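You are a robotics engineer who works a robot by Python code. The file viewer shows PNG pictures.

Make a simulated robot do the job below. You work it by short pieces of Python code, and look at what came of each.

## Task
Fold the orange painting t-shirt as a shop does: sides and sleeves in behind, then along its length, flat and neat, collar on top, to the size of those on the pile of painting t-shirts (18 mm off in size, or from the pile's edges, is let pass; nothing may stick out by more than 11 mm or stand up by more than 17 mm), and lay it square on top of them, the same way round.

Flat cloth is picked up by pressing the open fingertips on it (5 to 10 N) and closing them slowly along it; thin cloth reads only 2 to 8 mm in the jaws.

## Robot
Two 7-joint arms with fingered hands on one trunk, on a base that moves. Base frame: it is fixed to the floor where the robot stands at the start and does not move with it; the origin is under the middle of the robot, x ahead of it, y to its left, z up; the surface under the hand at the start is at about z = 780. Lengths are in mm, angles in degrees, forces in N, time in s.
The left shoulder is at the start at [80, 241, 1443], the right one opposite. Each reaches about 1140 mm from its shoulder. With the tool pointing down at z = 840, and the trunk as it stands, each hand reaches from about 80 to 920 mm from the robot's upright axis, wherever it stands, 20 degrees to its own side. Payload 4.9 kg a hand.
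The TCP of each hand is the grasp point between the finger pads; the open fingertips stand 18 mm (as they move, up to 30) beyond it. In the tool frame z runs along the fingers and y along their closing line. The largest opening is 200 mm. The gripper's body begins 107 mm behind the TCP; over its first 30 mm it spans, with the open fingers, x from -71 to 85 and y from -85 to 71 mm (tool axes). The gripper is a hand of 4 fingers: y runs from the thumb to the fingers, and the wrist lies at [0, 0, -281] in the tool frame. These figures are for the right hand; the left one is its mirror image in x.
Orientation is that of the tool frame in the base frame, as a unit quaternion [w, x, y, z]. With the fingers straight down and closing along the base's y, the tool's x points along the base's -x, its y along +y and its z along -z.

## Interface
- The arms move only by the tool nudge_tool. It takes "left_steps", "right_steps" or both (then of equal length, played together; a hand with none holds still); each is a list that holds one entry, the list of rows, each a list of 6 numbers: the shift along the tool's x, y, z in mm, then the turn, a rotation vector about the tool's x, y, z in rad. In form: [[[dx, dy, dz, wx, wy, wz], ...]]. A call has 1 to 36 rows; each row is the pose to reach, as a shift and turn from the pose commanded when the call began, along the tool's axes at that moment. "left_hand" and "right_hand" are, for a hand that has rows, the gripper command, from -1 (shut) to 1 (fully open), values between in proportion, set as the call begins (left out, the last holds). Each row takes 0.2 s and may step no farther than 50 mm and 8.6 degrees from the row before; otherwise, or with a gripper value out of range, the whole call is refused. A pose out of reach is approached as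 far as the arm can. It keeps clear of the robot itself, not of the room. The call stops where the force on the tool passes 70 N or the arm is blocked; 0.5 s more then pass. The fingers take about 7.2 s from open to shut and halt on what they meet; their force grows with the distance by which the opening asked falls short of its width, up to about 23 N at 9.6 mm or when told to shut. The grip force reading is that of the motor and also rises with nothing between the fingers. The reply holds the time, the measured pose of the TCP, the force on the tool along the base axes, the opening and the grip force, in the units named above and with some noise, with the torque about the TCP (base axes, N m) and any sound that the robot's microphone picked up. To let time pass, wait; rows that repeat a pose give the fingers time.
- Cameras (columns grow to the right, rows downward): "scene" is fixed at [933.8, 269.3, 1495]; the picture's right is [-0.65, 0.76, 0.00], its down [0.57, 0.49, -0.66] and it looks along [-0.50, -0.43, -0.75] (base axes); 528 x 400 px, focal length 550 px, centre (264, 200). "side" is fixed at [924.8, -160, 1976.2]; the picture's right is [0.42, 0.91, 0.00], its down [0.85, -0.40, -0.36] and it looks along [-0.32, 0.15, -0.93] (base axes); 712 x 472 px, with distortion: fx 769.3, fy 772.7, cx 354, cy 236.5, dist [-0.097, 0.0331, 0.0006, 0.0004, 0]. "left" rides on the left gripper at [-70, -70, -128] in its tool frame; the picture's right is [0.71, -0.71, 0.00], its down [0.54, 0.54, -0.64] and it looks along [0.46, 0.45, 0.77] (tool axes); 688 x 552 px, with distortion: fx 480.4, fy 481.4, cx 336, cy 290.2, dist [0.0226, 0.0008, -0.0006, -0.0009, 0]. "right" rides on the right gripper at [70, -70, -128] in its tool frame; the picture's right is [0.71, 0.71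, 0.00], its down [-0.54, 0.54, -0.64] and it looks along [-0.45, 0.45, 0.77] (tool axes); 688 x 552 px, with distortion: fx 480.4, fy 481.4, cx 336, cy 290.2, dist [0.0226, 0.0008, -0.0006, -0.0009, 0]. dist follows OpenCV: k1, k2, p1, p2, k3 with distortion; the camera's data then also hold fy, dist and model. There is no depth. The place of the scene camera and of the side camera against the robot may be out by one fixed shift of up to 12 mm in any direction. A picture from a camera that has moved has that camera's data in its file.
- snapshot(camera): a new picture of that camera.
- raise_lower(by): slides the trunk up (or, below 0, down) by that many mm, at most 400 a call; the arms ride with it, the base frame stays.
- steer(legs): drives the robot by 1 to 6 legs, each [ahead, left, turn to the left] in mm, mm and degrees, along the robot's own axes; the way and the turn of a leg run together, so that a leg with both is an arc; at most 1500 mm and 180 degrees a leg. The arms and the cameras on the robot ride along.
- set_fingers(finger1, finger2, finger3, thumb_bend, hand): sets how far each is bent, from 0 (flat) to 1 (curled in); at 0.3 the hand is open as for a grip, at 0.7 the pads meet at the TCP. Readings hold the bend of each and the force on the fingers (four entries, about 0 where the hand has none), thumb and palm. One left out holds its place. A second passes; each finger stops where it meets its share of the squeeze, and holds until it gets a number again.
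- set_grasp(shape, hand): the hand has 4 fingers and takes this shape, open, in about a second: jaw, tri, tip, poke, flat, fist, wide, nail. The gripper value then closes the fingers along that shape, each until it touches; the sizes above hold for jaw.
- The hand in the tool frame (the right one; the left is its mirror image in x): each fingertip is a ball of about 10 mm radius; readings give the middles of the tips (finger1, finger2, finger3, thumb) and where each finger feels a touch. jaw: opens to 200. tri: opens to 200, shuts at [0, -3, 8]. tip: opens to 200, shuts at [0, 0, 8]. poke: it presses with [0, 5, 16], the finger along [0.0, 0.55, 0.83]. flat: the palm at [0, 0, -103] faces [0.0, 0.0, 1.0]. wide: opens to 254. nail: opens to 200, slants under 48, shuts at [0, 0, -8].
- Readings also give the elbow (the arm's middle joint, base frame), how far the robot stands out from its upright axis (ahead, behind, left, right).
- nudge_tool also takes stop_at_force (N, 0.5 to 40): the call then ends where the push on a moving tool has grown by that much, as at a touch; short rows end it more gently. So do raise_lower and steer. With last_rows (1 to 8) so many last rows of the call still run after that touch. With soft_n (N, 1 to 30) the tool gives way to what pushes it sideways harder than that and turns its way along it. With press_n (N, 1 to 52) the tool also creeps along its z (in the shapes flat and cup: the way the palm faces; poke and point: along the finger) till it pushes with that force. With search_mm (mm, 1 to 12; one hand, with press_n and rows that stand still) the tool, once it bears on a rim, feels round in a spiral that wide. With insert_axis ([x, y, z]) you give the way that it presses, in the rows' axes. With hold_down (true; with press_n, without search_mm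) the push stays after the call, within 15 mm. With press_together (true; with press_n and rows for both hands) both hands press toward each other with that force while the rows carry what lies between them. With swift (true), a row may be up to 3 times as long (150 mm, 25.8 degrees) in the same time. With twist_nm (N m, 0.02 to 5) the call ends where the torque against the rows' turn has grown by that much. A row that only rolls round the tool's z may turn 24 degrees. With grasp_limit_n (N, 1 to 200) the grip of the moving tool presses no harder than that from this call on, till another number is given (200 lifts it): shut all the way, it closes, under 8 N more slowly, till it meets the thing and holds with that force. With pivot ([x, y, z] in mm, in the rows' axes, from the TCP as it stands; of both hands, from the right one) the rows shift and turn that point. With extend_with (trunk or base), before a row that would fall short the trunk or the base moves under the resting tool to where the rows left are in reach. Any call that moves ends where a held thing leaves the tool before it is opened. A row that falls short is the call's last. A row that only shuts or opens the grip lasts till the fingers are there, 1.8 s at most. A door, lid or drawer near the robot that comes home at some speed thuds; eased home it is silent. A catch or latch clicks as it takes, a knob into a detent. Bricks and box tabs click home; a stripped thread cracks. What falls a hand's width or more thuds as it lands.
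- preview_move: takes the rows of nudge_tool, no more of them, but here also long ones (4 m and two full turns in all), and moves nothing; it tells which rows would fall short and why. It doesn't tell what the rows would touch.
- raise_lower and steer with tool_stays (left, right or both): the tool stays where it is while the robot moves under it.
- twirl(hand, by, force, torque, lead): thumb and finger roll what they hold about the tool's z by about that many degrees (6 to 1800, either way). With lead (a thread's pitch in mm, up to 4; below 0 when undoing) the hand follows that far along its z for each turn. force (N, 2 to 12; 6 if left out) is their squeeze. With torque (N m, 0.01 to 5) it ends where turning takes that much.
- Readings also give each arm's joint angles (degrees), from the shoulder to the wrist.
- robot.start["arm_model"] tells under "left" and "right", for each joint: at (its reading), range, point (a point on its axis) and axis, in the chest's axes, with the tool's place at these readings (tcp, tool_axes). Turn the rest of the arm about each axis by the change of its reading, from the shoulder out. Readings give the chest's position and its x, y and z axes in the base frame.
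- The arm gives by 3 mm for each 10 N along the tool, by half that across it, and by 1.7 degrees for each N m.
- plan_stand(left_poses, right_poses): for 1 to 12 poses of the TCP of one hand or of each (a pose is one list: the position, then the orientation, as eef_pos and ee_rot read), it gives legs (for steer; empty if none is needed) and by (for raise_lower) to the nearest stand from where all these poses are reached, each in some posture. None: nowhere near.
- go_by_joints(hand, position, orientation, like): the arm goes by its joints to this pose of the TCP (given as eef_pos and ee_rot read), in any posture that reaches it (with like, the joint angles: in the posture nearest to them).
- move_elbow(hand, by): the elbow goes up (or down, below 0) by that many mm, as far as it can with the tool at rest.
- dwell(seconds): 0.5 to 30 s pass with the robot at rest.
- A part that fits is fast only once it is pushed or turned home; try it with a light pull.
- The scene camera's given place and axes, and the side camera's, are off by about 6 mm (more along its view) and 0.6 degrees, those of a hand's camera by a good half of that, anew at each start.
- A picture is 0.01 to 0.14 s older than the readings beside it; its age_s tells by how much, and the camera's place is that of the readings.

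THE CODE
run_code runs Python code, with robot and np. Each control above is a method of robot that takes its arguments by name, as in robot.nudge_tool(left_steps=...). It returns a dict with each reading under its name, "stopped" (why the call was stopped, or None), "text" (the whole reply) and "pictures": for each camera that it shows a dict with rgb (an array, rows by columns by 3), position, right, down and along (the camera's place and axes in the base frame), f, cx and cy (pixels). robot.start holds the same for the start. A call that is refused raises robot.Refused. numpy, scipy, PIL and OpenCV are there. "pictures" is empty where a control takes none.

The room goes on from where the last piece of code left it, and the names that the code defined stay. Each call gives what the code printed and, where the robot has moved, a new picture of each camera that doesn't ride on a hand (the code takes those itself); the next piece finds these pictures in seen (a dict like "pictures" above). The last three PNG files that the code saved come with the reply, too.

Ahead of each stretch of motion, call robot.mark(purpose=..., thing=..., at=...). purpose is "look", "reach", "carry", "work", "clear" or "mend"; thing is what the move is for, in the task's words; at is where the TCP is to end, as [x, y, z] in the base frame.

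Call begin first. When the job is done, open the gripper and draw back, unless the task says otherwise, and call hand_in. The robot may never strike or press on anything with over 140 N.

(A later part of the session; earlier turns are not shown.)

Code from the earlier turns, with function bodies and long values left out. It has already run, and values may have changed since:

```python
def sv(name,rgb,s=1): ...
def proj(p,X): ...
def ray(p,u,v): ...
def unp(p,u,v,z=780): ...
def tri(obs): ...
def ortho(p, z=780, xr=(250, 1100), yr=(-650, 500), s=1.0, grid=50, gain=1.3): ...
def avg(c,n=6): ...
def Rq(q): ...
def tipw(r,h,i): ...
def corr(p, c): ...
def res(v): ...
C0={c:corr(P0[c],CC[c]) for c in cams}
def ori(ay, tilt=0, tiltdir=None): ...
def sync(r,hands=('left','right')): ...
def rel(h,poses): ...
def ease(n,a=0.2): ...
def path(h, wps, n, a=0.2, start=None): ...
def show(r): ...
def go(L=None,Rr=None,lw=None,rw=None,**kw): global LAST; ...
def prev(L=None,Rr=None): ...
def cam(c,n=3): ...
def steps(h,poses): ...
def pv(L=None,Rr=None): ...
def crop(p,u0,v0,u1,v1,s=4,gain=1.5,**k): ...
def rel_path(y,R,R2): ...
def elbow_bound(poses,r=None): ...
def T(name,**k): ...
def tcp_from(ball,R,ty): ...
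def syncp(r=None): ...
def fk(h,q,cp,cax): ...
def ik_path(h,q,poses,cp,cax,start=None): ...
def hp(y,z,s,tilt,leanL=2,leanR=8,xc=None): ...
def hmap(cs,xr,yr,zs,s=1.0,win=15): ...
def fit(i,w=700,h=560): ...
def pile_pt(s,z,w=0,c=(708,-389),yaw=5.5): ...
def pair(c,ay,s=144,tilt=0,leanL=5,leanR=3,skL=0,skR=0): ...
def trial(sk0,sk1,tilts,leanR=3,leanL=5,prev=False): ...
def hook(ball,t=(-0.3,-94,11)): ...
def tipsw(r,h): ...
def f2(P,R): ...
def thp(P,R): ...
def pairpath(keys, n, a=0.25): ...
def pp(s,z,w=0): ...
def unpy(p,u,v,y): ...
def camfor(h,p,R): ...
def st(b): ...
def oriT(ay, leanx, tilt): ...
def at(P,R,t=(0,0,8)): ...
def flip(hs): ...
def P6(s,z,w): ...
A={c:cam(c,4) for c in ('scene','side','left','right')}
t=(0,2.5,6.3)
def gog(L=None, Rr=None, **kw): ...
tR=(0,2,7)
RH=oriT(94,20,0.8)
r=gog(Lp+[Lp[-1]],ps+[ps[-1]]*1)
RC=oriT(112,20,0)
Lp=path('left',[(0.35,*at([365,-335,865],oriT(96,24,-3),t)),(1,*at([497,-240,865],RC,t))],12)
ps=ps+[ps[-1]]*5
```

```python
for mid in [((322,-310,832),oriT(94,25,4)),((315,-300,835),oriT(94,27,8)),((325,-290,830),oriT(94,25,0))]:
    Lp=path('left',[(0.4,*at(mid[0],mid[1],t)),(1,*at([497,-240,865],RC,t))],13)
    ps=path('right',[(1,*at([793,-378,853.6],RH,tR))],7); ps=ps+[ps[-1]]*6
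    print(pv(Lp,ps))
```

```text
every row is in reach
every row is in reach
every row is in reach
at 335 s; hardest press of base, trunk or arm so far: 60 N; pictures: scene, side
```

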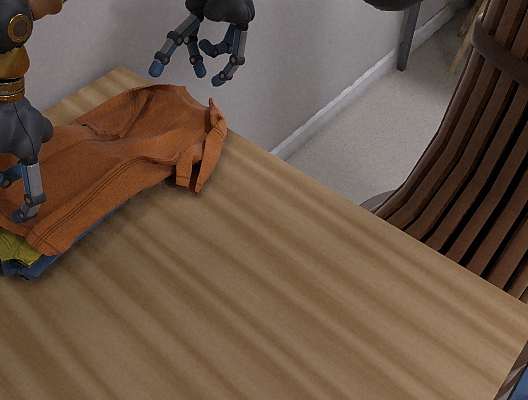

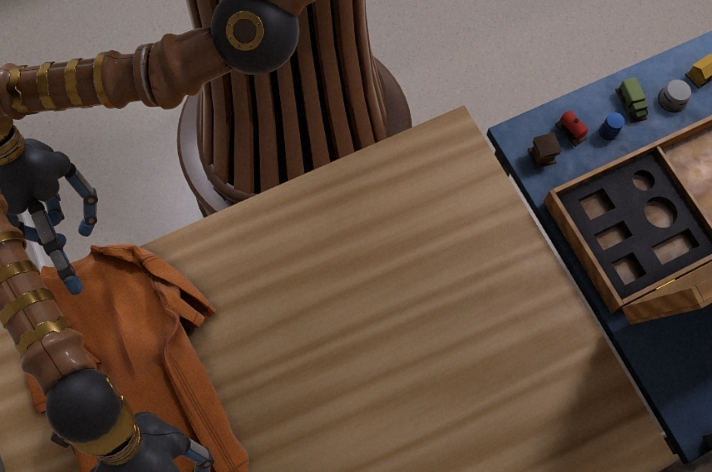

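```python
robot.mark(purpose='mend',thing='hem and left sleeve of the orange t-shirt',at=[497,-240,870])
Lp=path('left',[(0.4,*at((322,-310,838),oriT(94,25,4),t)),(1,*at([500,-238,860],RC,t))],13)
print(pv(Lp,ps))
r=gog(Lp,ps)
print(tipsw(r,'right'));print(tipsw(r,'left'))
for c in ['scene','right','left','side']: A[c]=cam(c)
sv('a.png',np.hstack([ortho(A['scene'],z=848,xr=(500,900),yr=(-560,-220),s=1.6),ortho(A['side'],z=848,xr=(500,900),yr=(-560,-220),s=1.6)]),1)
sv('b.png',np.hstack([np.clip(A['left']['rgb']*1.3,0,255).astype(np.uint8),np.clip(A['right']['rgb']*1.3,0,255).astype(np.uint8)]),1)
sv('c.png',np.hstack([ortho(A[c],z=790,xr=(300,640),yr=(-580,-180),s=1.4) for c in ('scene','side','left')]),1)
```

```text
every row is in reach
t 337.8 stopped None chest [5.8, 96.0, 1443.9]
left [499.4, -241.0, 866.7] z [ 0.32  0.13 -0.94] ay 111.8 F [-3.4, 0.2, -0.3] w 126.0 gf 0.0 ff [0.0, 0.0, 0.0, 0.0, 0.0, 0.0] tips [0.1, 22.4, 8.1] [-0.4, -19.0, 5.4] q [-1.8, 62.6, -99.4, 83.4, -131.8, 92.3, 43.2] el [509.0, 115.0, 1232.0]
right [791.2, -380.3, 861.2] z [ 0.34  0.01 -0.94] ay 94.2 F [-4.7, -0.6, 6.1] w 61.2 gf 0.1 ff [0.0, 0.0, 0.0, 0.0, 0.0, 0.0] tips [1.2, 30.2, 6.9] [0.2, -30.8, 8.3] q [26.5, 56.7, -75.5, 56.1, 52.3, -62.3, -85.8] el [284.0, -401.0, 1207.0]
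[[ 794.7 -379.   923.6]
 [ 790.2 -350.2  853.9]
 [ 918.3 -369.7  918.2]
 [ 796.1 -410.9  853.7]]
[[ 618.1 -194.1  924.1]
 [ 493.6 -219.2  859.1]
 [ 504.8 -239.   928.6]
 [ 508.5 -257.8  861.8]]
at 338 s; hardest press of base, trunk or arm so far: 60 N; pictures: scene, side, a.png, b.png, c.png
```

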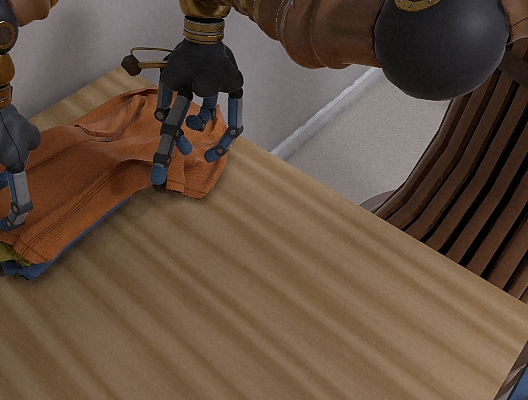

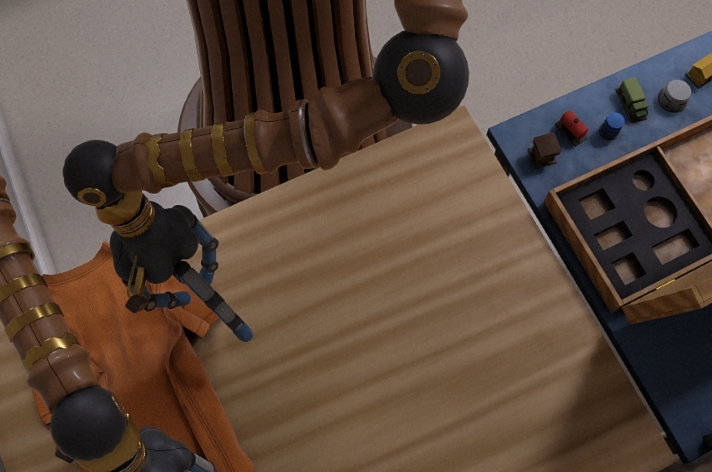

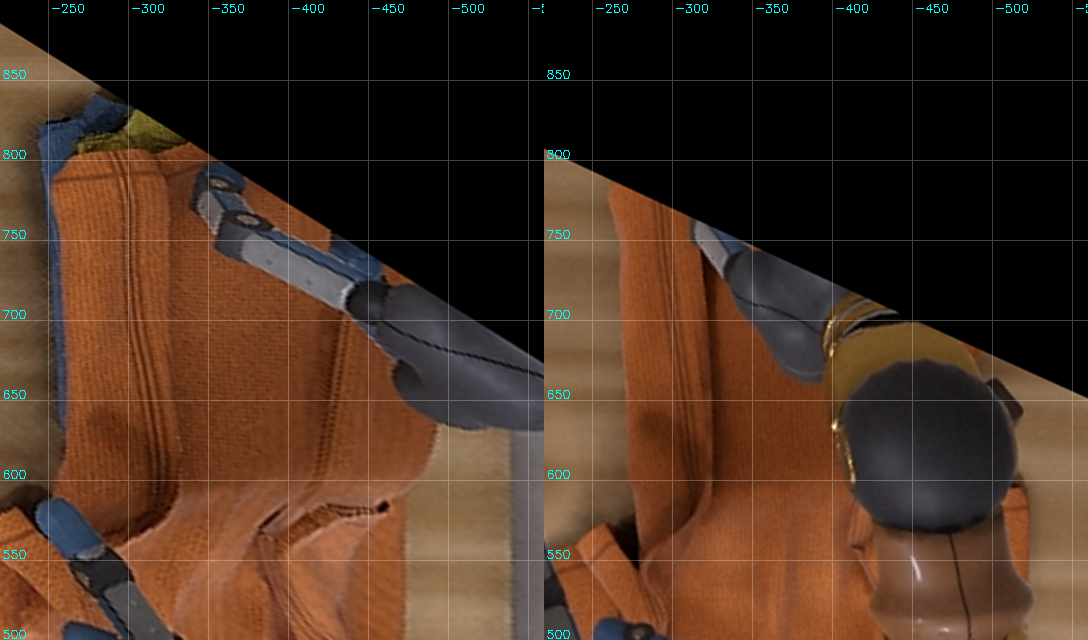

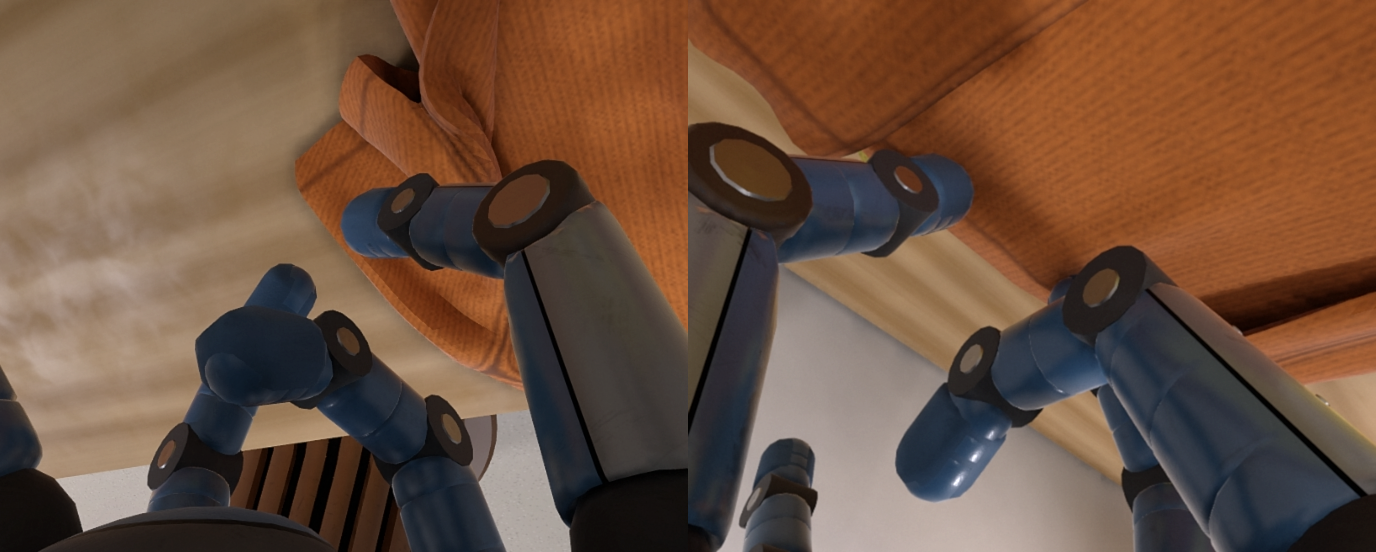

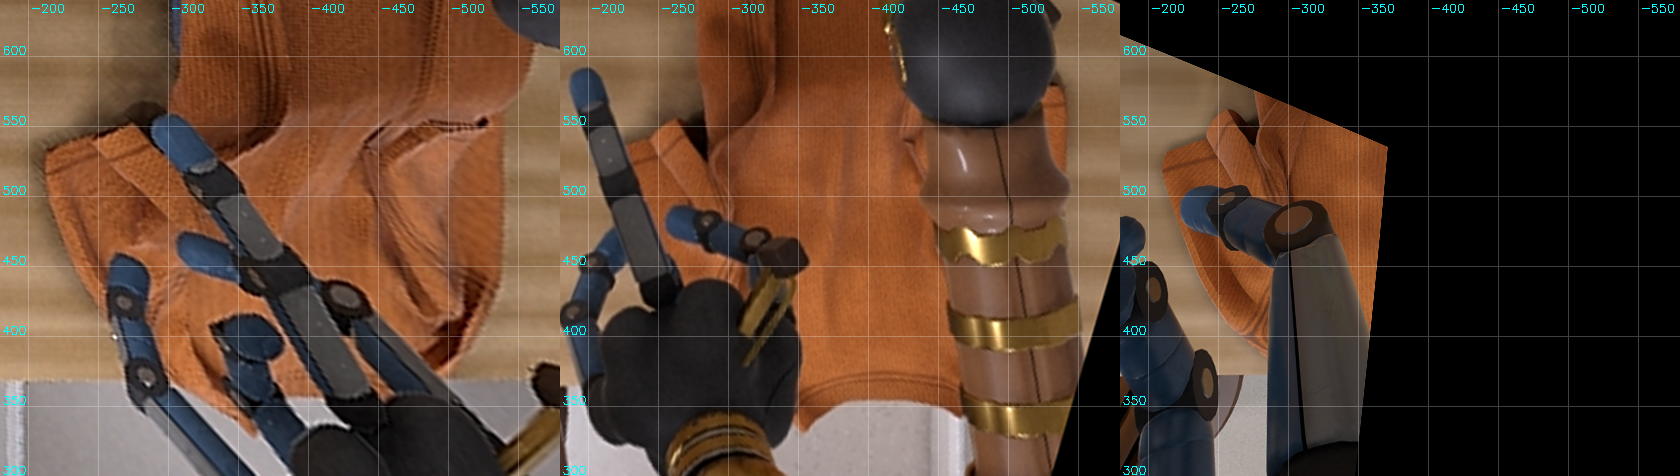

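```python
robot.mark(purpose='mend',thing='side flaps of the orange t-shirt',at=[780,-372,890])
RH=oriT(95,20,0)
ps=path('right',[(0.4,*at([792,-377,872],RH,tR)),(1,*at([782,-372,892],RH,tR))],5)
r=gog(None,ps)
r=robot.set_fingers(finger2=0.46,thumb_bend=0.46,hand='right'); LAST=r
r=robot.dwell(seconds=1.0); LAST=r; show(r); print(tipsw(r,'right'))
for c in ['scene','right','side']: A[c]=cam(c)
sv('a.png',np.hstack([ortho(A[c],z=852,xr=(560,880),yr=(-540,-230),s=1.8) for c in ('scene','side','right')]),1)
sv('b.png',np.clip(A['right']['rgb']*1.3,0,255).astype(np.uint8),1.3)
```

```text
t 338.9 stopped stopped in row 4 (right hand): the held thing left the tool; the commanded pose is now the measured one chest [6.8, 95.3, 1443.9]
left [499.7, -241.0, 866.5] z [ 0.32  0.13 -0.94] ay 111.8 F [-2.5, -0.6, 0.0] w 126.0 gf 0.2 ff [0.1, 0.0, 0.0, 0.0, 0.0, 0.0] tips [0.1, 22.4, 8.1] [-0.4, -19.0, 5.4] q [-1.7, 62.6, -99.4, 83.5, -131.7, 92.4, 43.2] el [509.0, 116.0, 1232.0]
right [787.1, -378.0, 887.7] z [ 0.34  0.03 -0.94] ay 94.9 F [0.3, 0.7, -0.7] w 61.9 gf 0.1 ff [0.1, 0.1, 0.0, 0.1, 0.1, 0.1] tips [0.1, 32.6, 7.5] [-0.1, -31.3, 8.3] q [28.7, 57.2, -75.0, 60.7, 52.8, -65.4, -85.5] el [276.0, -414.0, 1211.0]
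t 339.7 stopped None chest [6.8, 95.3, 1443.9]
left [499.6, -241.0, 866.4] z [ 0.32  0.13 -0.94] ay 111.8 F [-2.2, -0.8, 0.3] w 126.0 gf 0.0 ff [0.1, 0.0, 0.0, 0.0, 0.0, 0.0] tips [0.1, 22.4, 8.1] [-0.4, -19.0, 5.4] q [-1.7, 62.6, -99.4, 83.5, -131.7, 92.4, 43.2] el [509.0, 116.0, 1232.0]
right [779.6, -373.7, 898.6] z [ 0.34  0.03 -0.94] ay 94.9 F [-0.4, -0.1, -1.1] w 61.9 gf 0.0 ff [0.0, 0.0, 0.0, 0.1, 0.0, 0.1] tips [0.1, 32.6, 7.5] [-0.1, -31.3, 8.3] q [30.2, 57.0, -75.3, 64.3, 52.0, -67.3, -83.9] el [268.0, -421.0, 1209.0]
t 341.9 stopped None chest [6.9, 95.3, 1443.9]
left [499.6, -241.1, 866.4] z [ 0.32  0.13 -0.94] ay 111.8 F [-2.0, -0.8, 0.5] w 126.0 gf 0.1 ff [0.0, 0.1, 0.0, 0.1, 0.0, 0.0] tips [0.1, 22.4, 8.1] [-0.4, -19.0, 5.4] q [-1.7, 62.6, -99.4, 83.5, -131.8, 92.4, 43.2] el [509.0, 116.0, 1232.0]
right [779.6, -373.7, 898.6] z [ 0.34  0.03 -0.94] ay 94.9 F [-0.3, 0.0, -0.9] w 83.6 gf 0.0 ff [0.0, 0.1, 0.1, 0.1, 0.1, 0.0] tips [0.2, 69.5, 8.3] [-0.1, -69.2, 8.9] q [30.2, 57.0, -75.3, 64.3, 52.1, -67.3, -83.9] el [268.0, -421.0, 1209.0]
[[ 783.1 -373.3  961. ]
 [ 776.3 -304.2  890.8]
 [ 906.6 -362.3  955.7]
 [ 788.6 -442.4  890.2]]
at 342 s; hardest press of base, trunk or arm so far: 60 N; pictures: scene, side, a.png, b.png
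```

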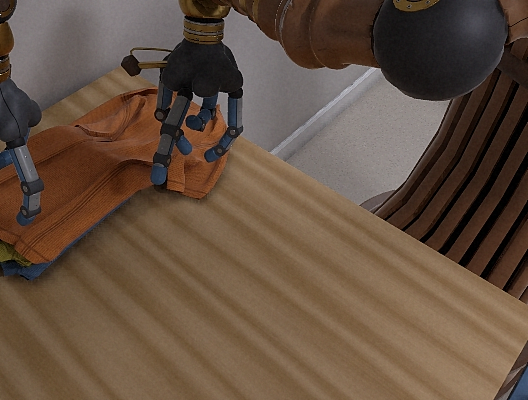

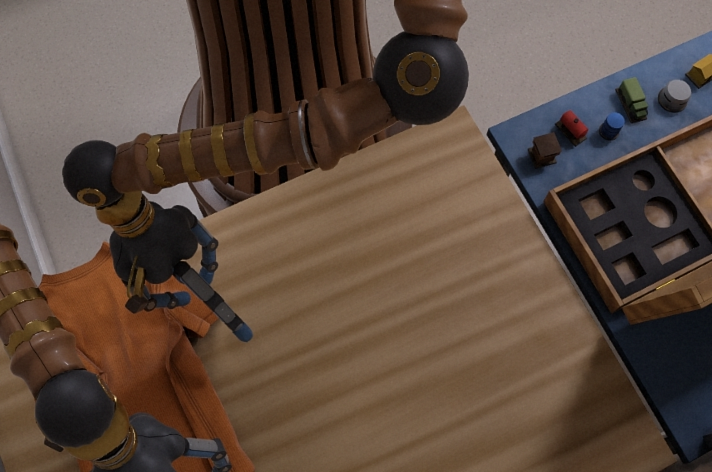

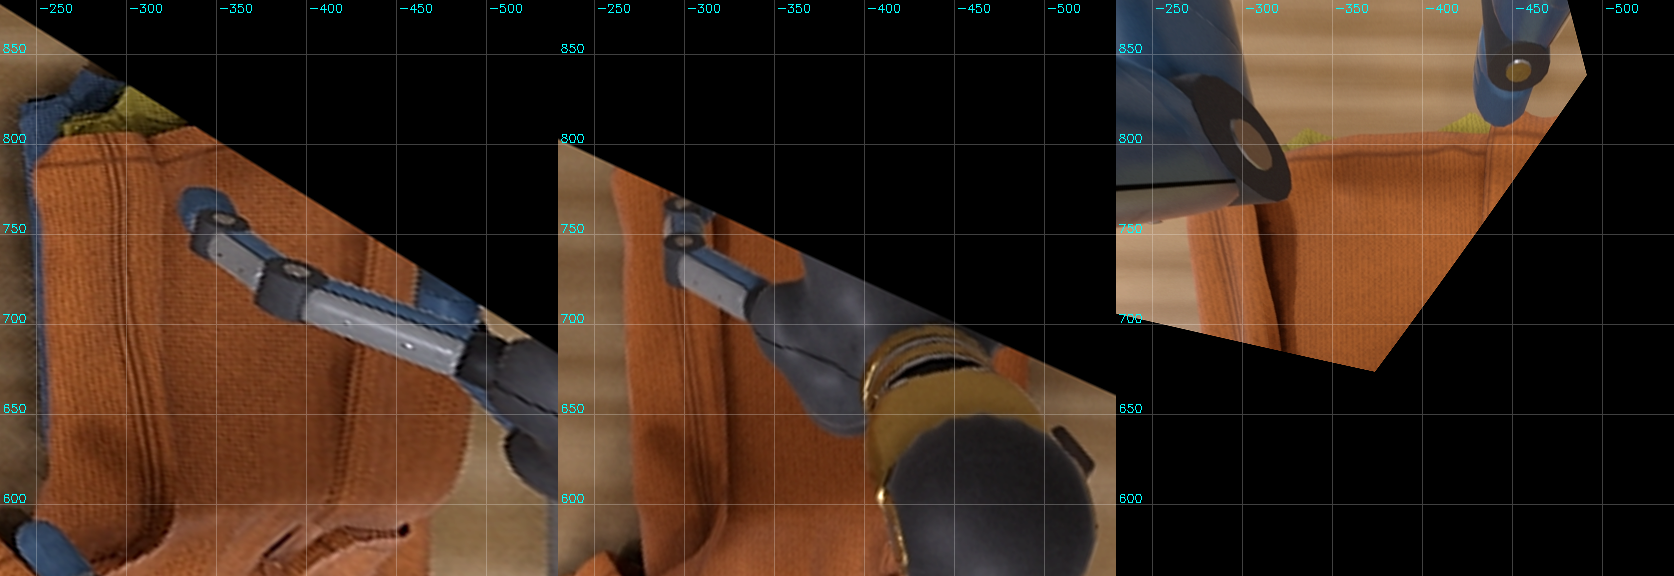

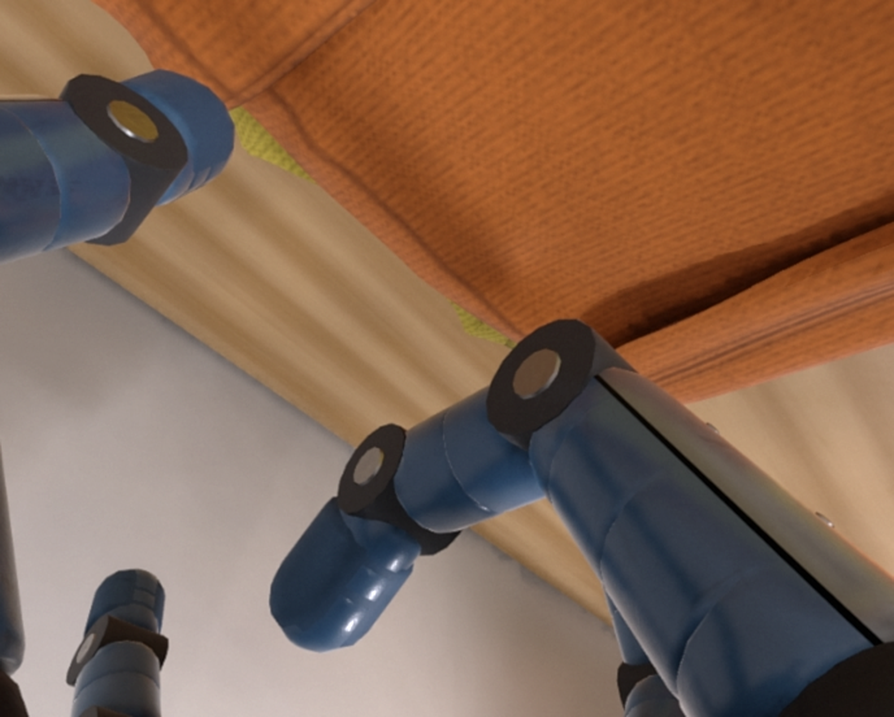

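```python
r=robot.set_fingers(finger2=0.44,thumb_bend=0.44,hand='right'); LAST=r
tS=(0,0,8.5)
ps=path('right',[(1,*at([782,-375,858],RH,tS))],6)
r=gog(None,ps+[ps[-1]]*2); print(tipsw(r,'right'))
S1=cam('scene')
r=robot.set_fingers(finger2=0.54,thumb_bend=0.52,hand='right'); LAST=r; show(r); print(tipsw(r,'right'))
for c in ['scene','right','side']: A[c]=cam(c)
sv('a.png',np.hstack([ortho(p_,z=852,xr=(560,880),yr=(-540,-230),s=1.8) for p_ in (S1,A['scene'],A['right'])]),1)
sv('b.png',np.clip(A['right']['rgb']*1.3,0,255).astype(np.uint8),1.3)
```

```text
t 344.4 stopped None chest [6.8, 95.3, 1443.9]
left [499.5, -241.1, 866.4] z [ 0.32  0.13 -0.94] ay 111.8 F [-2.0, -0.9, 0.6] w 126.0 gf 0.0 ff [0.0, 0.1, 0.0, 0.1, 0.0, 0.0] tips [0.1, 22.4, 8.1] [-0.4, -19.0, 5.4] q [-1.8, 62.6, -99.4, 83.5, -131.7, 92.4, 43.2] el [509.0, 115.0, 1232.0]
right [779.0, -375.5, 866.1] z [ 0.34  0.03 -0.94] ay 94.9 F [-1.3, 0.7, 1.8] w 87.5 gf 0.1 ff [0.0, 0.0, 0.0, 0.1, 0.0, 0.0] tips [0.4, 74.0, 8.0] [0.5, -75.0, 8.2] q [29.0, 55.4, -75.2, 60.5, 51.6, -64.2, -85.8] el [269.0, -410.0, 1199.0]
[[ 782.5 -375.1  928.5]
 [ 775.  -301.6  858.5]
 [ 906.  -364.1  923.2]
 [ 787.7 -450.   858.1]]
t 345.8 stopped None chest [6.8, 95.3, 1443.9]
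left [499.6, -241.1, 866.4] z [ 0.32  0.13 -0.94] ay 111.8 F [-2.1, -0.9, 0.5] w 126.0 gf 0.1 ff [0.1, 0.0, 0.0, 0.0, 0.1, 0.1] tips [0.1, 22.4, 8.1] [-0.4, -19.0, 5.4] q [-1.8, 62.6, -99.4, 83.5, -131.7, 92.4, 43.2] el [509.0, 115.0, 1232.0]
right [778.9, -375.5, 866.1] z [ 0.34  0.03 -0.94] ay 94.9 F [-1.5, 0.7, 1.6] w 73.8 gf 0.0 ff [0.1, 0.0, 0.1, 0.0, 0.0, 0.1] tips [0.0, 51.0, 7.5] [-0.3, -54.5, 8.0] q [29.0, 55.4, -75.2, 60.5, 51.5, -64.2, -85.8] el [269.0, -410.0, 1199.0]
[[ 782.5 -375.1  928.5]
 [ 777.1 -324.5  859.1]
 [ 906.  -364.1  923. ]
 [ 786.6 -429.5  858.6]]
at 346 s; hardest press of base, trunk or arm so far: 60 N; pictures: scene, side, a.png, b.png
```

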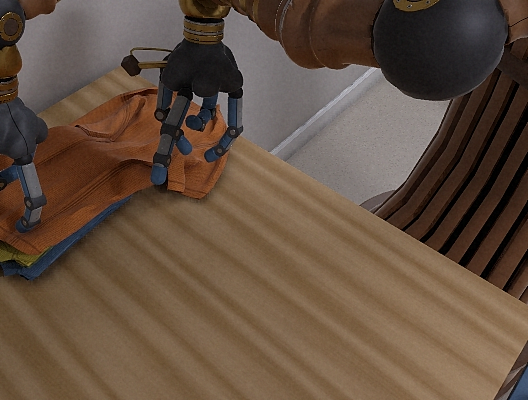

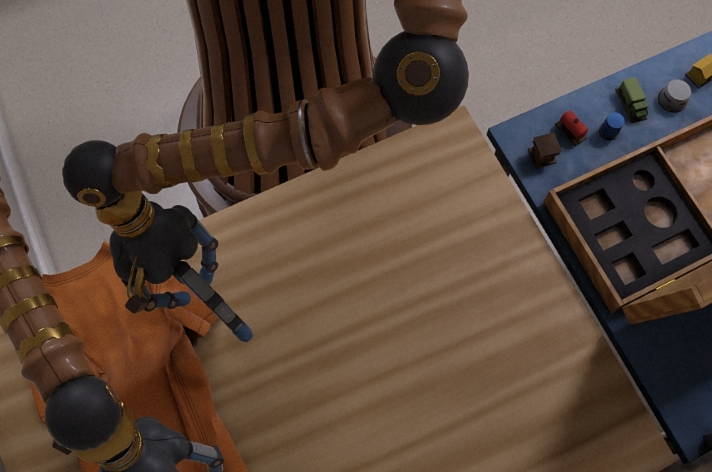

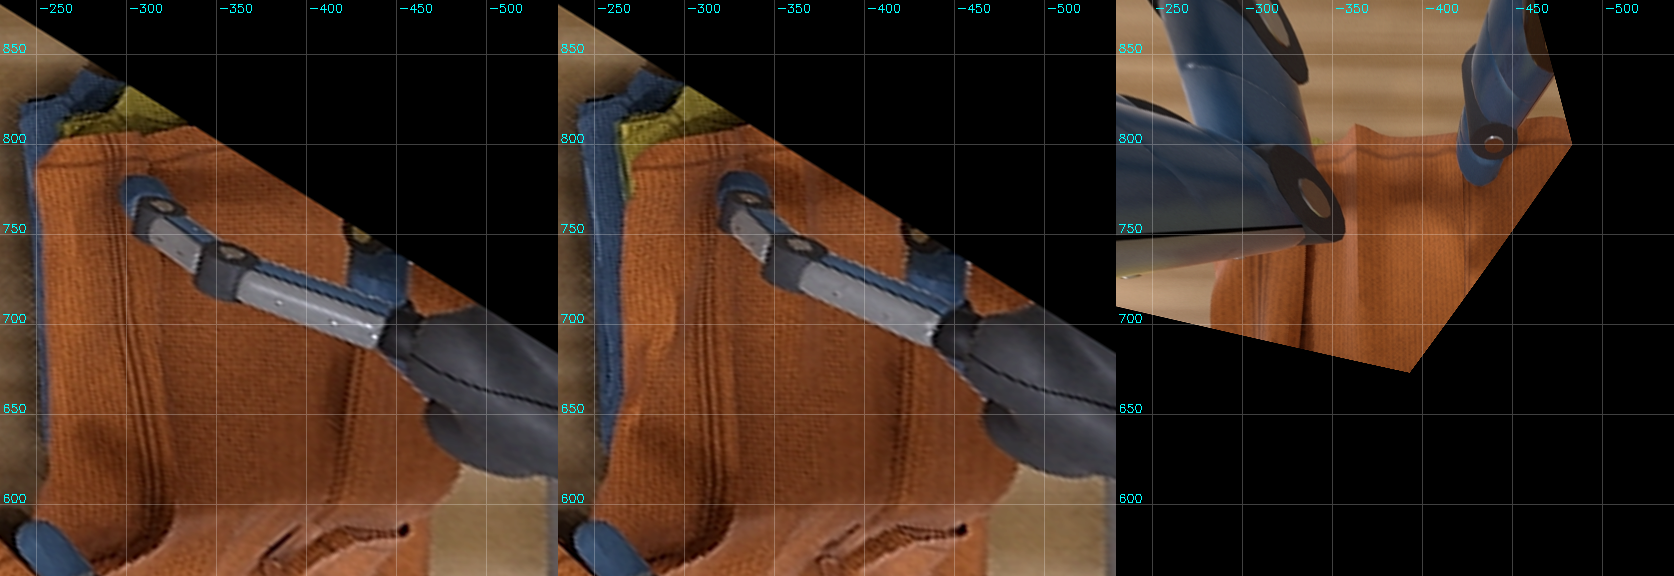

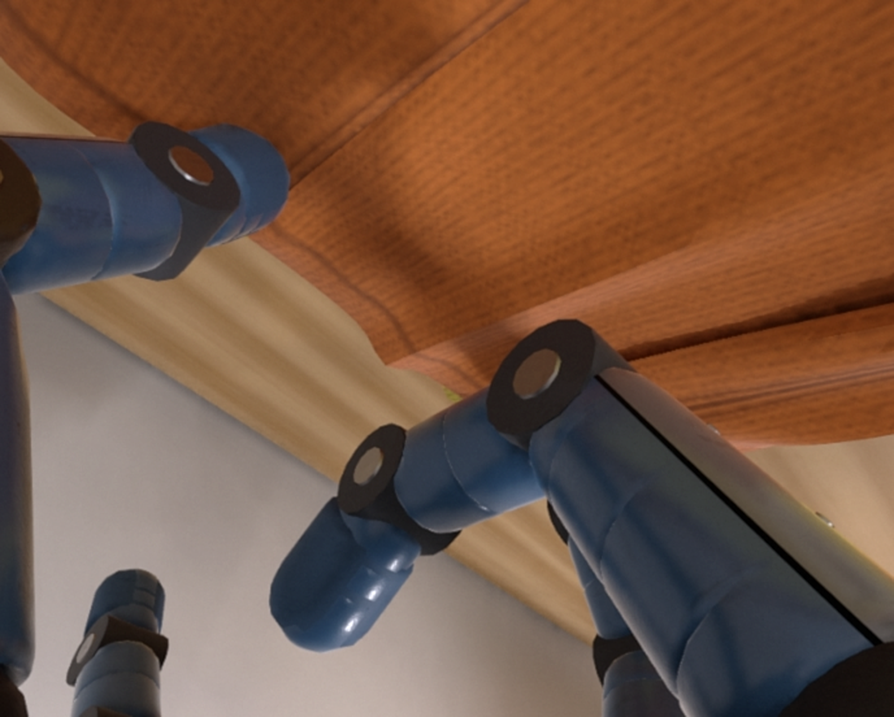

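```python
r=robot.set_fingers(finger2=0.43,hand='right'); LAST=r; show(r); print(tipsw(r,'right'))
for c in ['scene','right']: A[c]=cam(c)
sv('a.png',np.hstack([ortho(p_,z=852,xr=(560,880),yr=(-540,-230),s=1.8) for p_ in (S1,A['scene'],A['right'])]),1)
RS=oriT(92,18,10)
ps=path('right',[(0.2,*at([778,-380,890],RH,tS)),(0.65,*at([640,-470,915],oriT(93,19,6),tS)),(1,*at([548,-522,880],RS,tS))],14)
for o_ in ik_path('right',LAST['right_joint angles'],ps+[at([548,-530,793],RS,tS)],LAST['chest position'],LAST['chest axes']): print(o_)
print(elbow_bound(ps),pv(None,ps))
```

```text
t 346.9 stopped None chest [6.8, 95.3, 1443.9]
left [499.6, -241.1, 866.4] z [ 0.32  0.13 -0.94] ay 111.8 F [-2.1, -0.8, 0.3] w 126.0 gf 0.1 ff [0.1, 0.1, 0.0, 0.0, 0.0, 0.0] tips [0.1, 22.4, 8.1] [-0.4, -19.0, 5.4] q [-1.7, 62.6, -99.4, 83.5, -131.7, 92.4, 43.2] el [509.0, 116.0, 1232.0]
right [779.0, -375.6, 866.2] z [ 0.34  0.03 -0.94] ay 94.9 F [-1.2, 0.3, 1.7] w 73.8 gf 0.0 ff [0.1, 0.0, 0.0, 0.0, 0.1, 0.0] tips [-0.3, 76.1, 7.9] [-0.3, -54.5, 8.0] q [29.0, 55.4, -75.2, 60.5, 51.5, -64.2, -85.8] el [269.0, -410.0, 1199.0]
[[ 782.5 -375.2  928.6]
 [ 775.5 -299.5  859. ]
 [ 906.  -364.2  923.3]
 [ 786.7 -429.6  858.7]]
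(array([ 28.,  56., -75.,  59.,  52., -64., -86.]), array([ 275., -410., 1201.]), 0)
(array([ 29.,  56., -75.,  61.,  52., -65., -86.]), array([ 273., -414., 1204.]), 0)
(array([ 30.,  57., -75.,  63.,  52., -67., -85.]), array([ 270., -420., 1207.]), 0)
(array([ 31.,  57., -75.,  65.,  51., -68., -84.]), array([ 264., -427., 1208.]), 0)
(array([ 35.,  56., -77.,  69.,  50., -70., -83.]), array([ 245., -441., 1203.]), 0)
(array([ 40.,  55., -78.,  75.,  48., -72., -82.]), array([ 217., -458., 1196.]), 0)
(array([ 45.,  54., -80.,  81.,  47., -74., -82.]), array([ 184., -473., 1189.]), 0)
(array([ 51.,  54., -82.,  86.,  45., -76., -82.]), array([ 153., -485., 1182.]), 0)
(array([ 55.,  53., -83.,  89.,  44., -77., -83.]), array([ 127., -492., 1177.]), 0)
(array([ 59.,  52., -85.,  92.,  43., -77., -83.]), array([ 105., -496., 1172.]), 0)
(array([ 62.,  52., -87.,  94.,  42., -77., -84.]), array([  84., -498., 1167.]), 0)
(array([ 65.,  51., -89.,  95.,  40., -77., -85.]), array([  63., -498., 1161.]), 0)
(array([ 68.,  50., -90.,  96.,  39., -76., -85.]), array([  48., -497., 1156.]), 0)
(array([ 69.,  50., -91.,  96.,  38., -76., -86.]), array([  43., -496., 1154.]), 0)
(array([ 68.,  46., -94.,  87.,  35., -67., -89.]), array([  48., -473., 1130.]), 0)
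-582 every row is in reach
at 347 s; hardest press of base, trunk or arm so far: 60 N; pictures: scene, side, a.png
```

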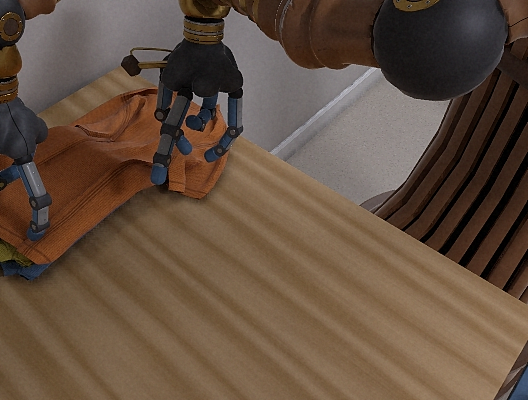

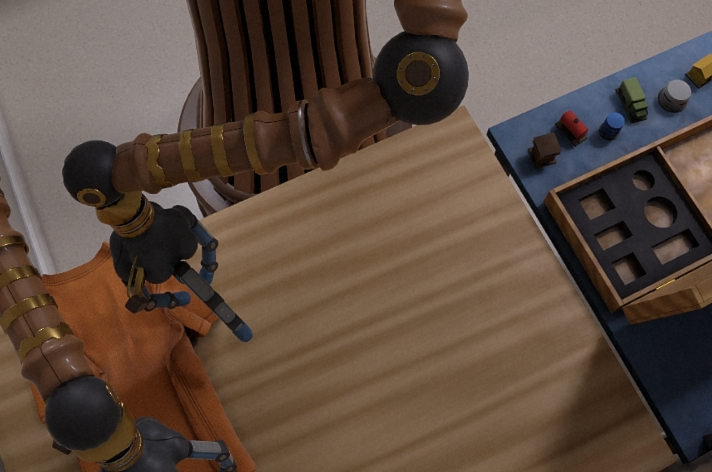

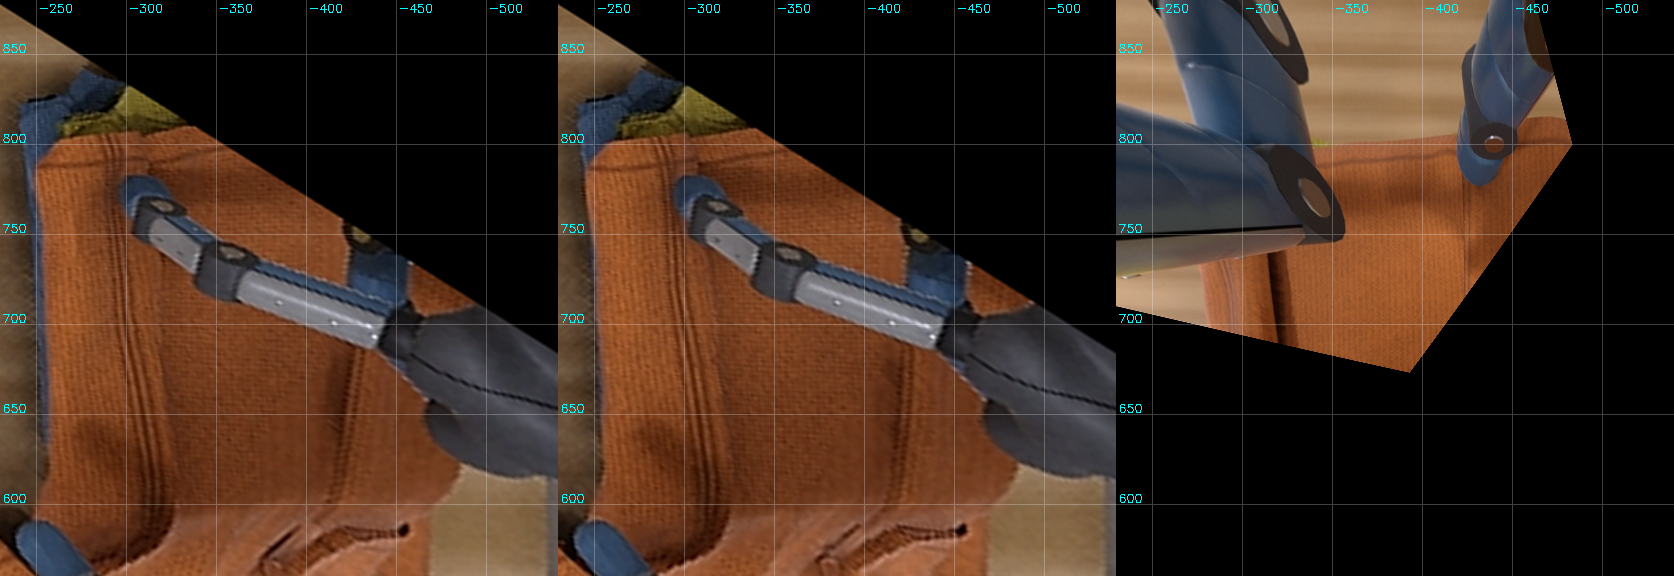

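```python
robot.mark(purpose='reach',thing='right sleeve of the orange t-shirt',at=[545,-522,885])
r=gog(None,ps[:5])
r=robot.set_fingers(finger2=0.63,thumb_bend=0.63,hand='right'); LAST=r
R1=cam('right')
r=gog(None,ps[5:]); print(tipsw(r,'right'))
for c in ['scene','right','side']: A[c]=cam(c)
sv('a.png',np.hstack([ortho(R1,z=850,xr=(560,880),yr=(-560,-250),s=1.8)]),1)
sv('b.png',np.clip(A['right']['rgb']*1.3,0,255).astype(np.uint8),1.3)
sv('c.png',np.hstack([ortho(A[c],z=792,xr=(320,660),yr=(-620,-300),s=1.7) for c in ('scene','side','right')]),1)
```

```text
t 348.0 stopped stopped in row 4 (right hand): the held thing left the tool; the commanded pose is now the measured one chest [6.5, 95.2, 1443.9]
left [499.4, -241.2, 866.5] z [ 0.32  0.13 -0.94] ay 111.8 F [-2.2, -0.8, 0.4] w 126.0 gf 0.1 ff [0.1, 0.1, 0.0, 0.1, 0.0, 0.0] tips [0.1, 22.4, 8.1] [-0.4, -19.0, 5.4] q [-1.7, 62.6, -99.3, 83.5, -131.7, 92.4, 43.2] el [509.0, 116.0, 1232.0]
right [774.8, -379.9, 894.9] z [ 0.34  0.03 -0.94] ay 94.9 F [0.6, -0.7, -0.1] w 73.8 gf 0.0 ff [0.0, 0.0, 0.0, 0.0, 0.1, 0.1] tips [0.5, 76.5, 8.4] [-0.3, -54.5, 8.0] q [31.0, 56.2, -74.8, 64.6, 51.4, -67.4, -84.7] el [263.0, -422.0, 1205.0]
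t 348.9 stopped None chest [5.8, 94.7, 1443.9]
left [499.1, -241.4, 866.5] z [ 0.32  0.13 -0.94] ay 111.8 F [-1.5, -0.3, 0.7] w 126.0 gf 0.1 ff [0.1, 0.0, 0.0, 0.1, 0.1, 0.0] tips [0.1, 22.4, 8.1] [-0.4, -19.0, 5.4] q [-1.7, 62.6, -99.4, 83.5, -131.7, 92.4, 43.2] el [509.0, 116.0, 1232.0]
right [750.8, -397.3, 909.2] z [ 0.34 -0.01 -0.94] ay 94.4 F [0.1, 0.2, 0.5] w 73.8 gf 0.0 ff [0.1, 0.1, 0.0, 0.0, 0.0, 0.1] tips [0.5, 76.5, 8.4] [-0.3, -54.5, 8.0] q [35.5, 55.7, -76.2, 71.2, 48.7, -70.6, -82.6] el [239.0, -440.0, 1200.0]
t 352.4 stopped None chest [5.2, 94.7, 1444.0]
left [499.7, -241.0, 866.3] z [ 0.32  0.13 -0.94] ay 111.8 F [-1.1, 0.5, 1.4] w 126.0 gf 0.0 ff [0.0, 0.1, 0.1, 0.0, 0.1, 0.0] tips [0.1, 22.4, 8.1] [-0.4, -19.0, 5.4] q [-1.6, 62.6, -99.4, 83.4, -131.7, 92.3, 43.1] el [509.0, 116.0, 1232.0]
right [545.0, -520.3, 887.8] z [ 0.32 -0.15 -0.93] ay 92.1 F [0.9, -0.7, 0.2] w 57.0 gf 0.0 ff [0.0, 0.1, 0.1, 0.0, 0.0, 0.0] tips [-0.6, 27.7, 7.7] [0.1, -24.3, 5.5] q [69.7, 49.2, -91.2, 97.7, 37.7, -76.5, -85.8] el [37.0, -491.0, 1151.0]
[[ 550.  -509.   949.1]
 [ 547.  -494.2  875.9]
 [ 673.8 -505.7  940. ]
 [ 547.5 -545.1  886.9]]
at 352 s; hardest press of base, trunk or arm so far: 60 N; pictures: scene, side, a.png, b.png, c.png
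```

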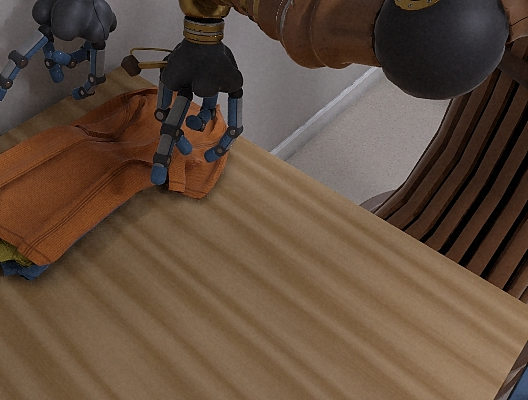

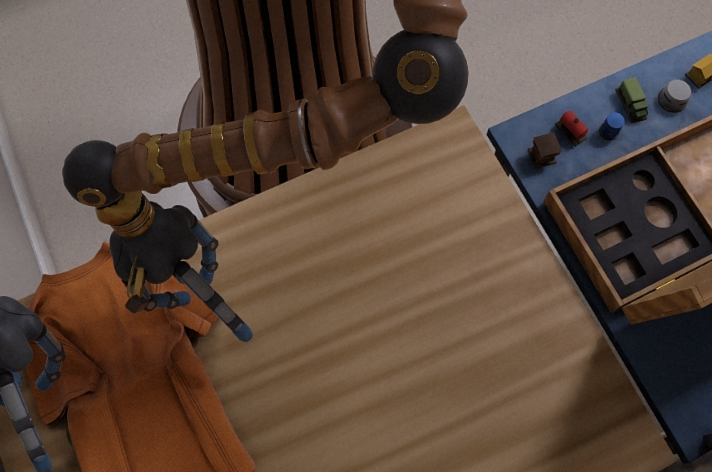

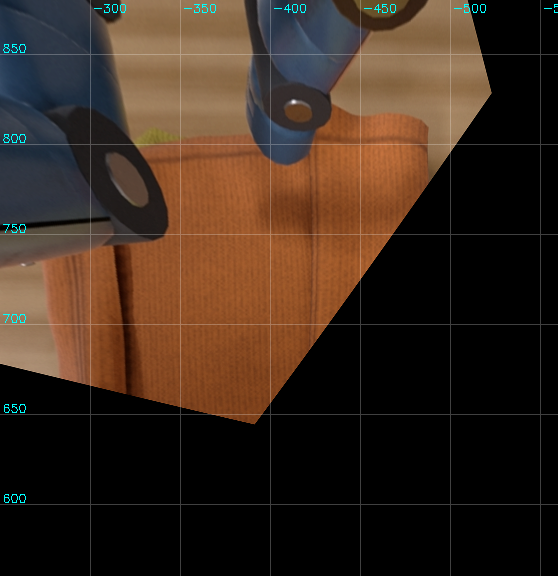

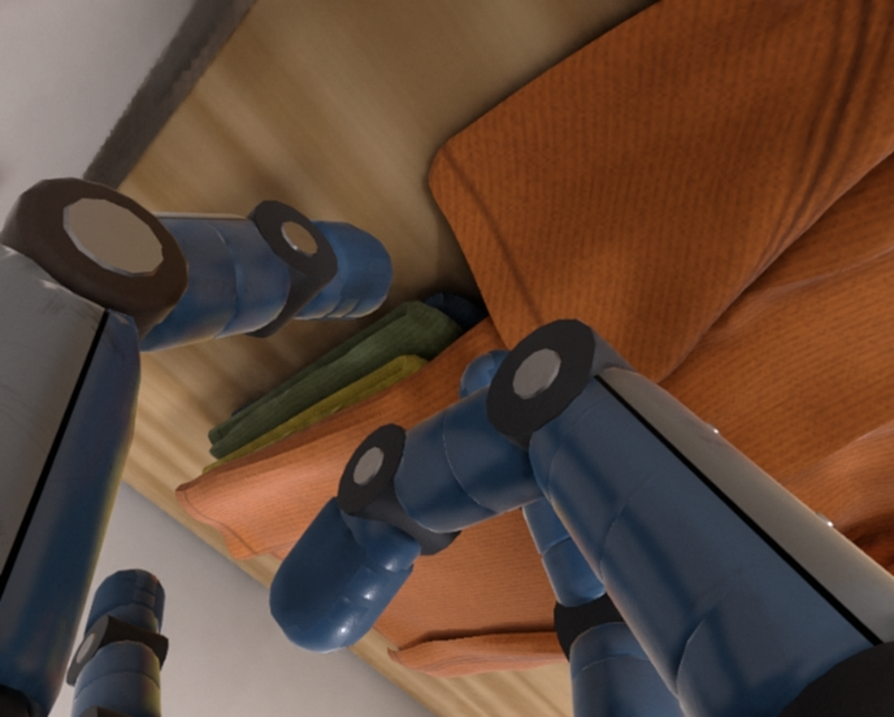

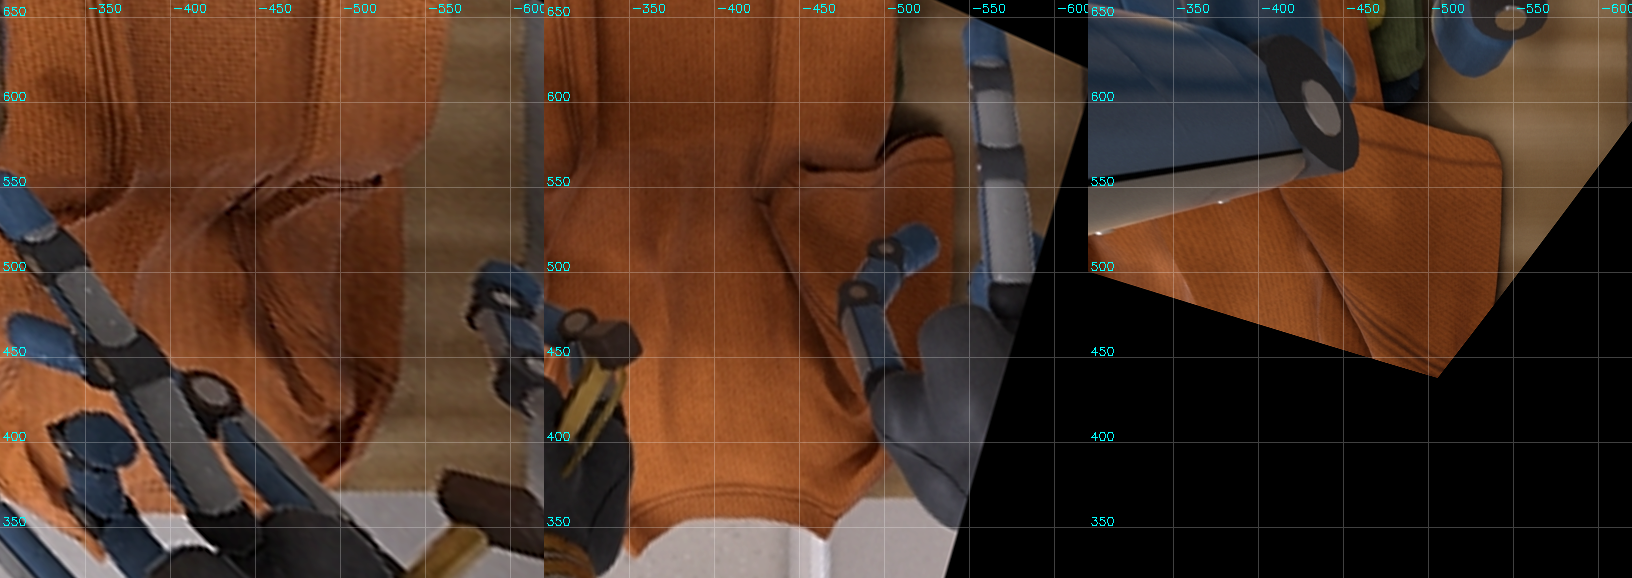

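```python
RS=oriT(76,15,-2)
tP=(0,1.5,6.6)
pP=at([546,-532,792],RS,tP)
for nm,tt in (('cam',(70,-70,-128)),('thumb kn',(0,-85,-75)),('f3',(-140,0,-10)),('f2',(0,27.7,7.7)),('th',(0,-24.3,5.5)),('wrist',(0,0,-281))): print(nm,np.round(pP[0]+RS@np.array(tt)))
dn=path('right',[(0.6,*at([546,-533,825],RS,tP)),(1,*pP)],9)
RE=oriT(85,15,-15)
fl=path('right',[(0.3,*at([525,-500,880],oriT(78,15,-3),tP)),(0.62,*at([490,-415,893],oriT(82,15,-8),tP)),(1,*at([464,-345,803],RE,tP))],18,start=pP)
for o_ in ik_path('right',LAST['right_joint angles'],dn[2::3]+fl[1::2],LAST['chest position'],LAST['chest axes']): print(o_)
print(pv(None,dn+fl))
Lw=path('left',[(1,*at([505,-170,850],oriT(112,20,8),t))],27)
print(pv(Lw,dn+fl))
```

```text
cam [ 428. -580.  901.]
thumb kn [ 504. -613.  868.]
f3 [ 672. -567.  844.]
f2 [ 553. -507.  792.]
th [ 539. -557.  792.]
wrist [ 471. -525. 1070.]
(array([ 67.,  47., -87.,  90.,  41., -76., -83.]), array([  51., -483., 1140.]), 0)
(array([ 65.,  45., -84.,  83.,  44., -74., -79.]), array([  62., -470., 1129.]), 0)
(array([ 64.,  44., -85.,  80.,  43., -72., -80.]), array([  64., -463., 1123.]), 0)
(array([ 66.,  45., -85.,  84.,  44., -74., -80.]), array([  58., -469., 1127.]), 0)
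(array([ 68.,  46., -85.,  91.,  45., -79., -78.]), array([  46., -477., 1133.]), 0)
(array([ 70.,  46., -85.,  96.,  45., -82., -77.]), array([  35., -478., 1132.]), 0)
(array([ 73.,  44., -87., 101.,  46., -84., -76.]), array([  20., -470., 1123.]), 0)
(array([ 76.,  42., -89., 106.,  46., -86., -75.]), array([   5., -459., 1112.]), 0)
(array([ 78.,  40., -92., 108.,  47., -86., -76.]), array([  -6., -447., 1101.]), 0)
(array([ 81.,  38., -95., 108.,  47., -84., -77.]), array([ -18., -429., 1087.]), 0)
(array([ 84.,  35., -99., 106.,  46., -80., -80.]), array([ -28., -410., 1074.]), 0)
(array([  85.,   34., -101.,  104.,   46.,  -78.,  -82.]), array([ -31., -402., 1068.]), 0)
every row is in reach
every row is in reach
at 352 s; hardest press of base, trunk or arm so far: 60 N; pictures: scene, side
```

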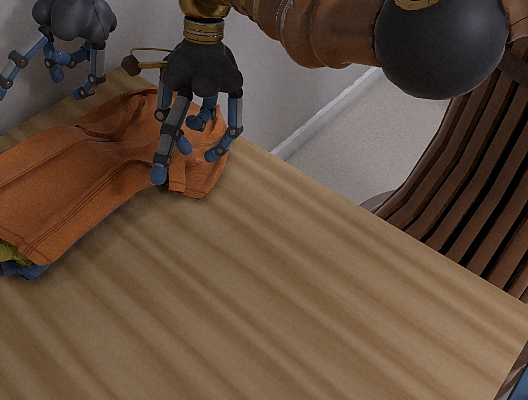

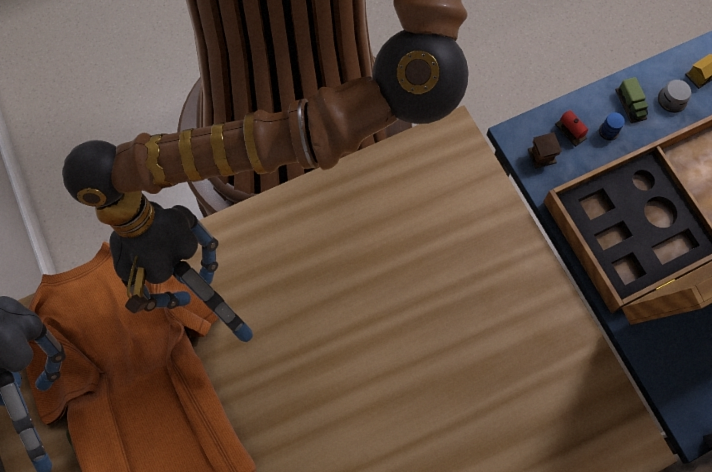

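```python
robot.mark(purpose='reach',thing='right sleeve of the orange t-shirt',at=[544,-533,798])
r=gog(None,dn+[dn[-1]]); print(tipsw(r,'right'))
A['right']=cam('right')
sv('b.png',np.clip(A['right']['rgb']*1.3,0,255).astype(np.uint8),1.3)
```

```text
t 354.5 stopped None chest [5.1, 94.9, 1444.1]
left [499.5, -241.0, 866.5] z [ 0.32  0.13 -0.94] ay 111.8 F [-1.0, 0.5, 1.5] w 126.0 gf 0.0 ff [0.0, 0.0, 0.0, 0.0, 0.0, 0.0] tips [0.1, 22.4, 8.1] [-0.4, -19.0, 5.4] q [-1.6, 62.6, -99.4, 83.4, -131.7, 92.3, 43.1] el [509.0, 116.0, 1232.0]
right [543.6, -532.9, 799.0] z [ 0.26 -0.03 -0.97] ay 75.9 F [-0.9, -0.4, 2.1] w 57.0 gf 0.0 ff [0.0, 0.1, 0.0, 0.0, 0.1, 0.1] tips [0.0, 26.8, 8.4] [0.1, -24.3, 5.5] q [65.2, 43.4, -84.7, 81.7, 42.5, -72.4, -80.2] el [60.0, -459.0, 1122.0]
[[ 551.9 -537.1  860.8]
 [ 552.3 -507.2  791.9]
 [ 671.5 -566.1  844.4]
 [ 539.  -556.6  792.8]]
at 355 s; hardest press of base, trunk or arm so far: 60 N; pictures: scene, side, b.png
```

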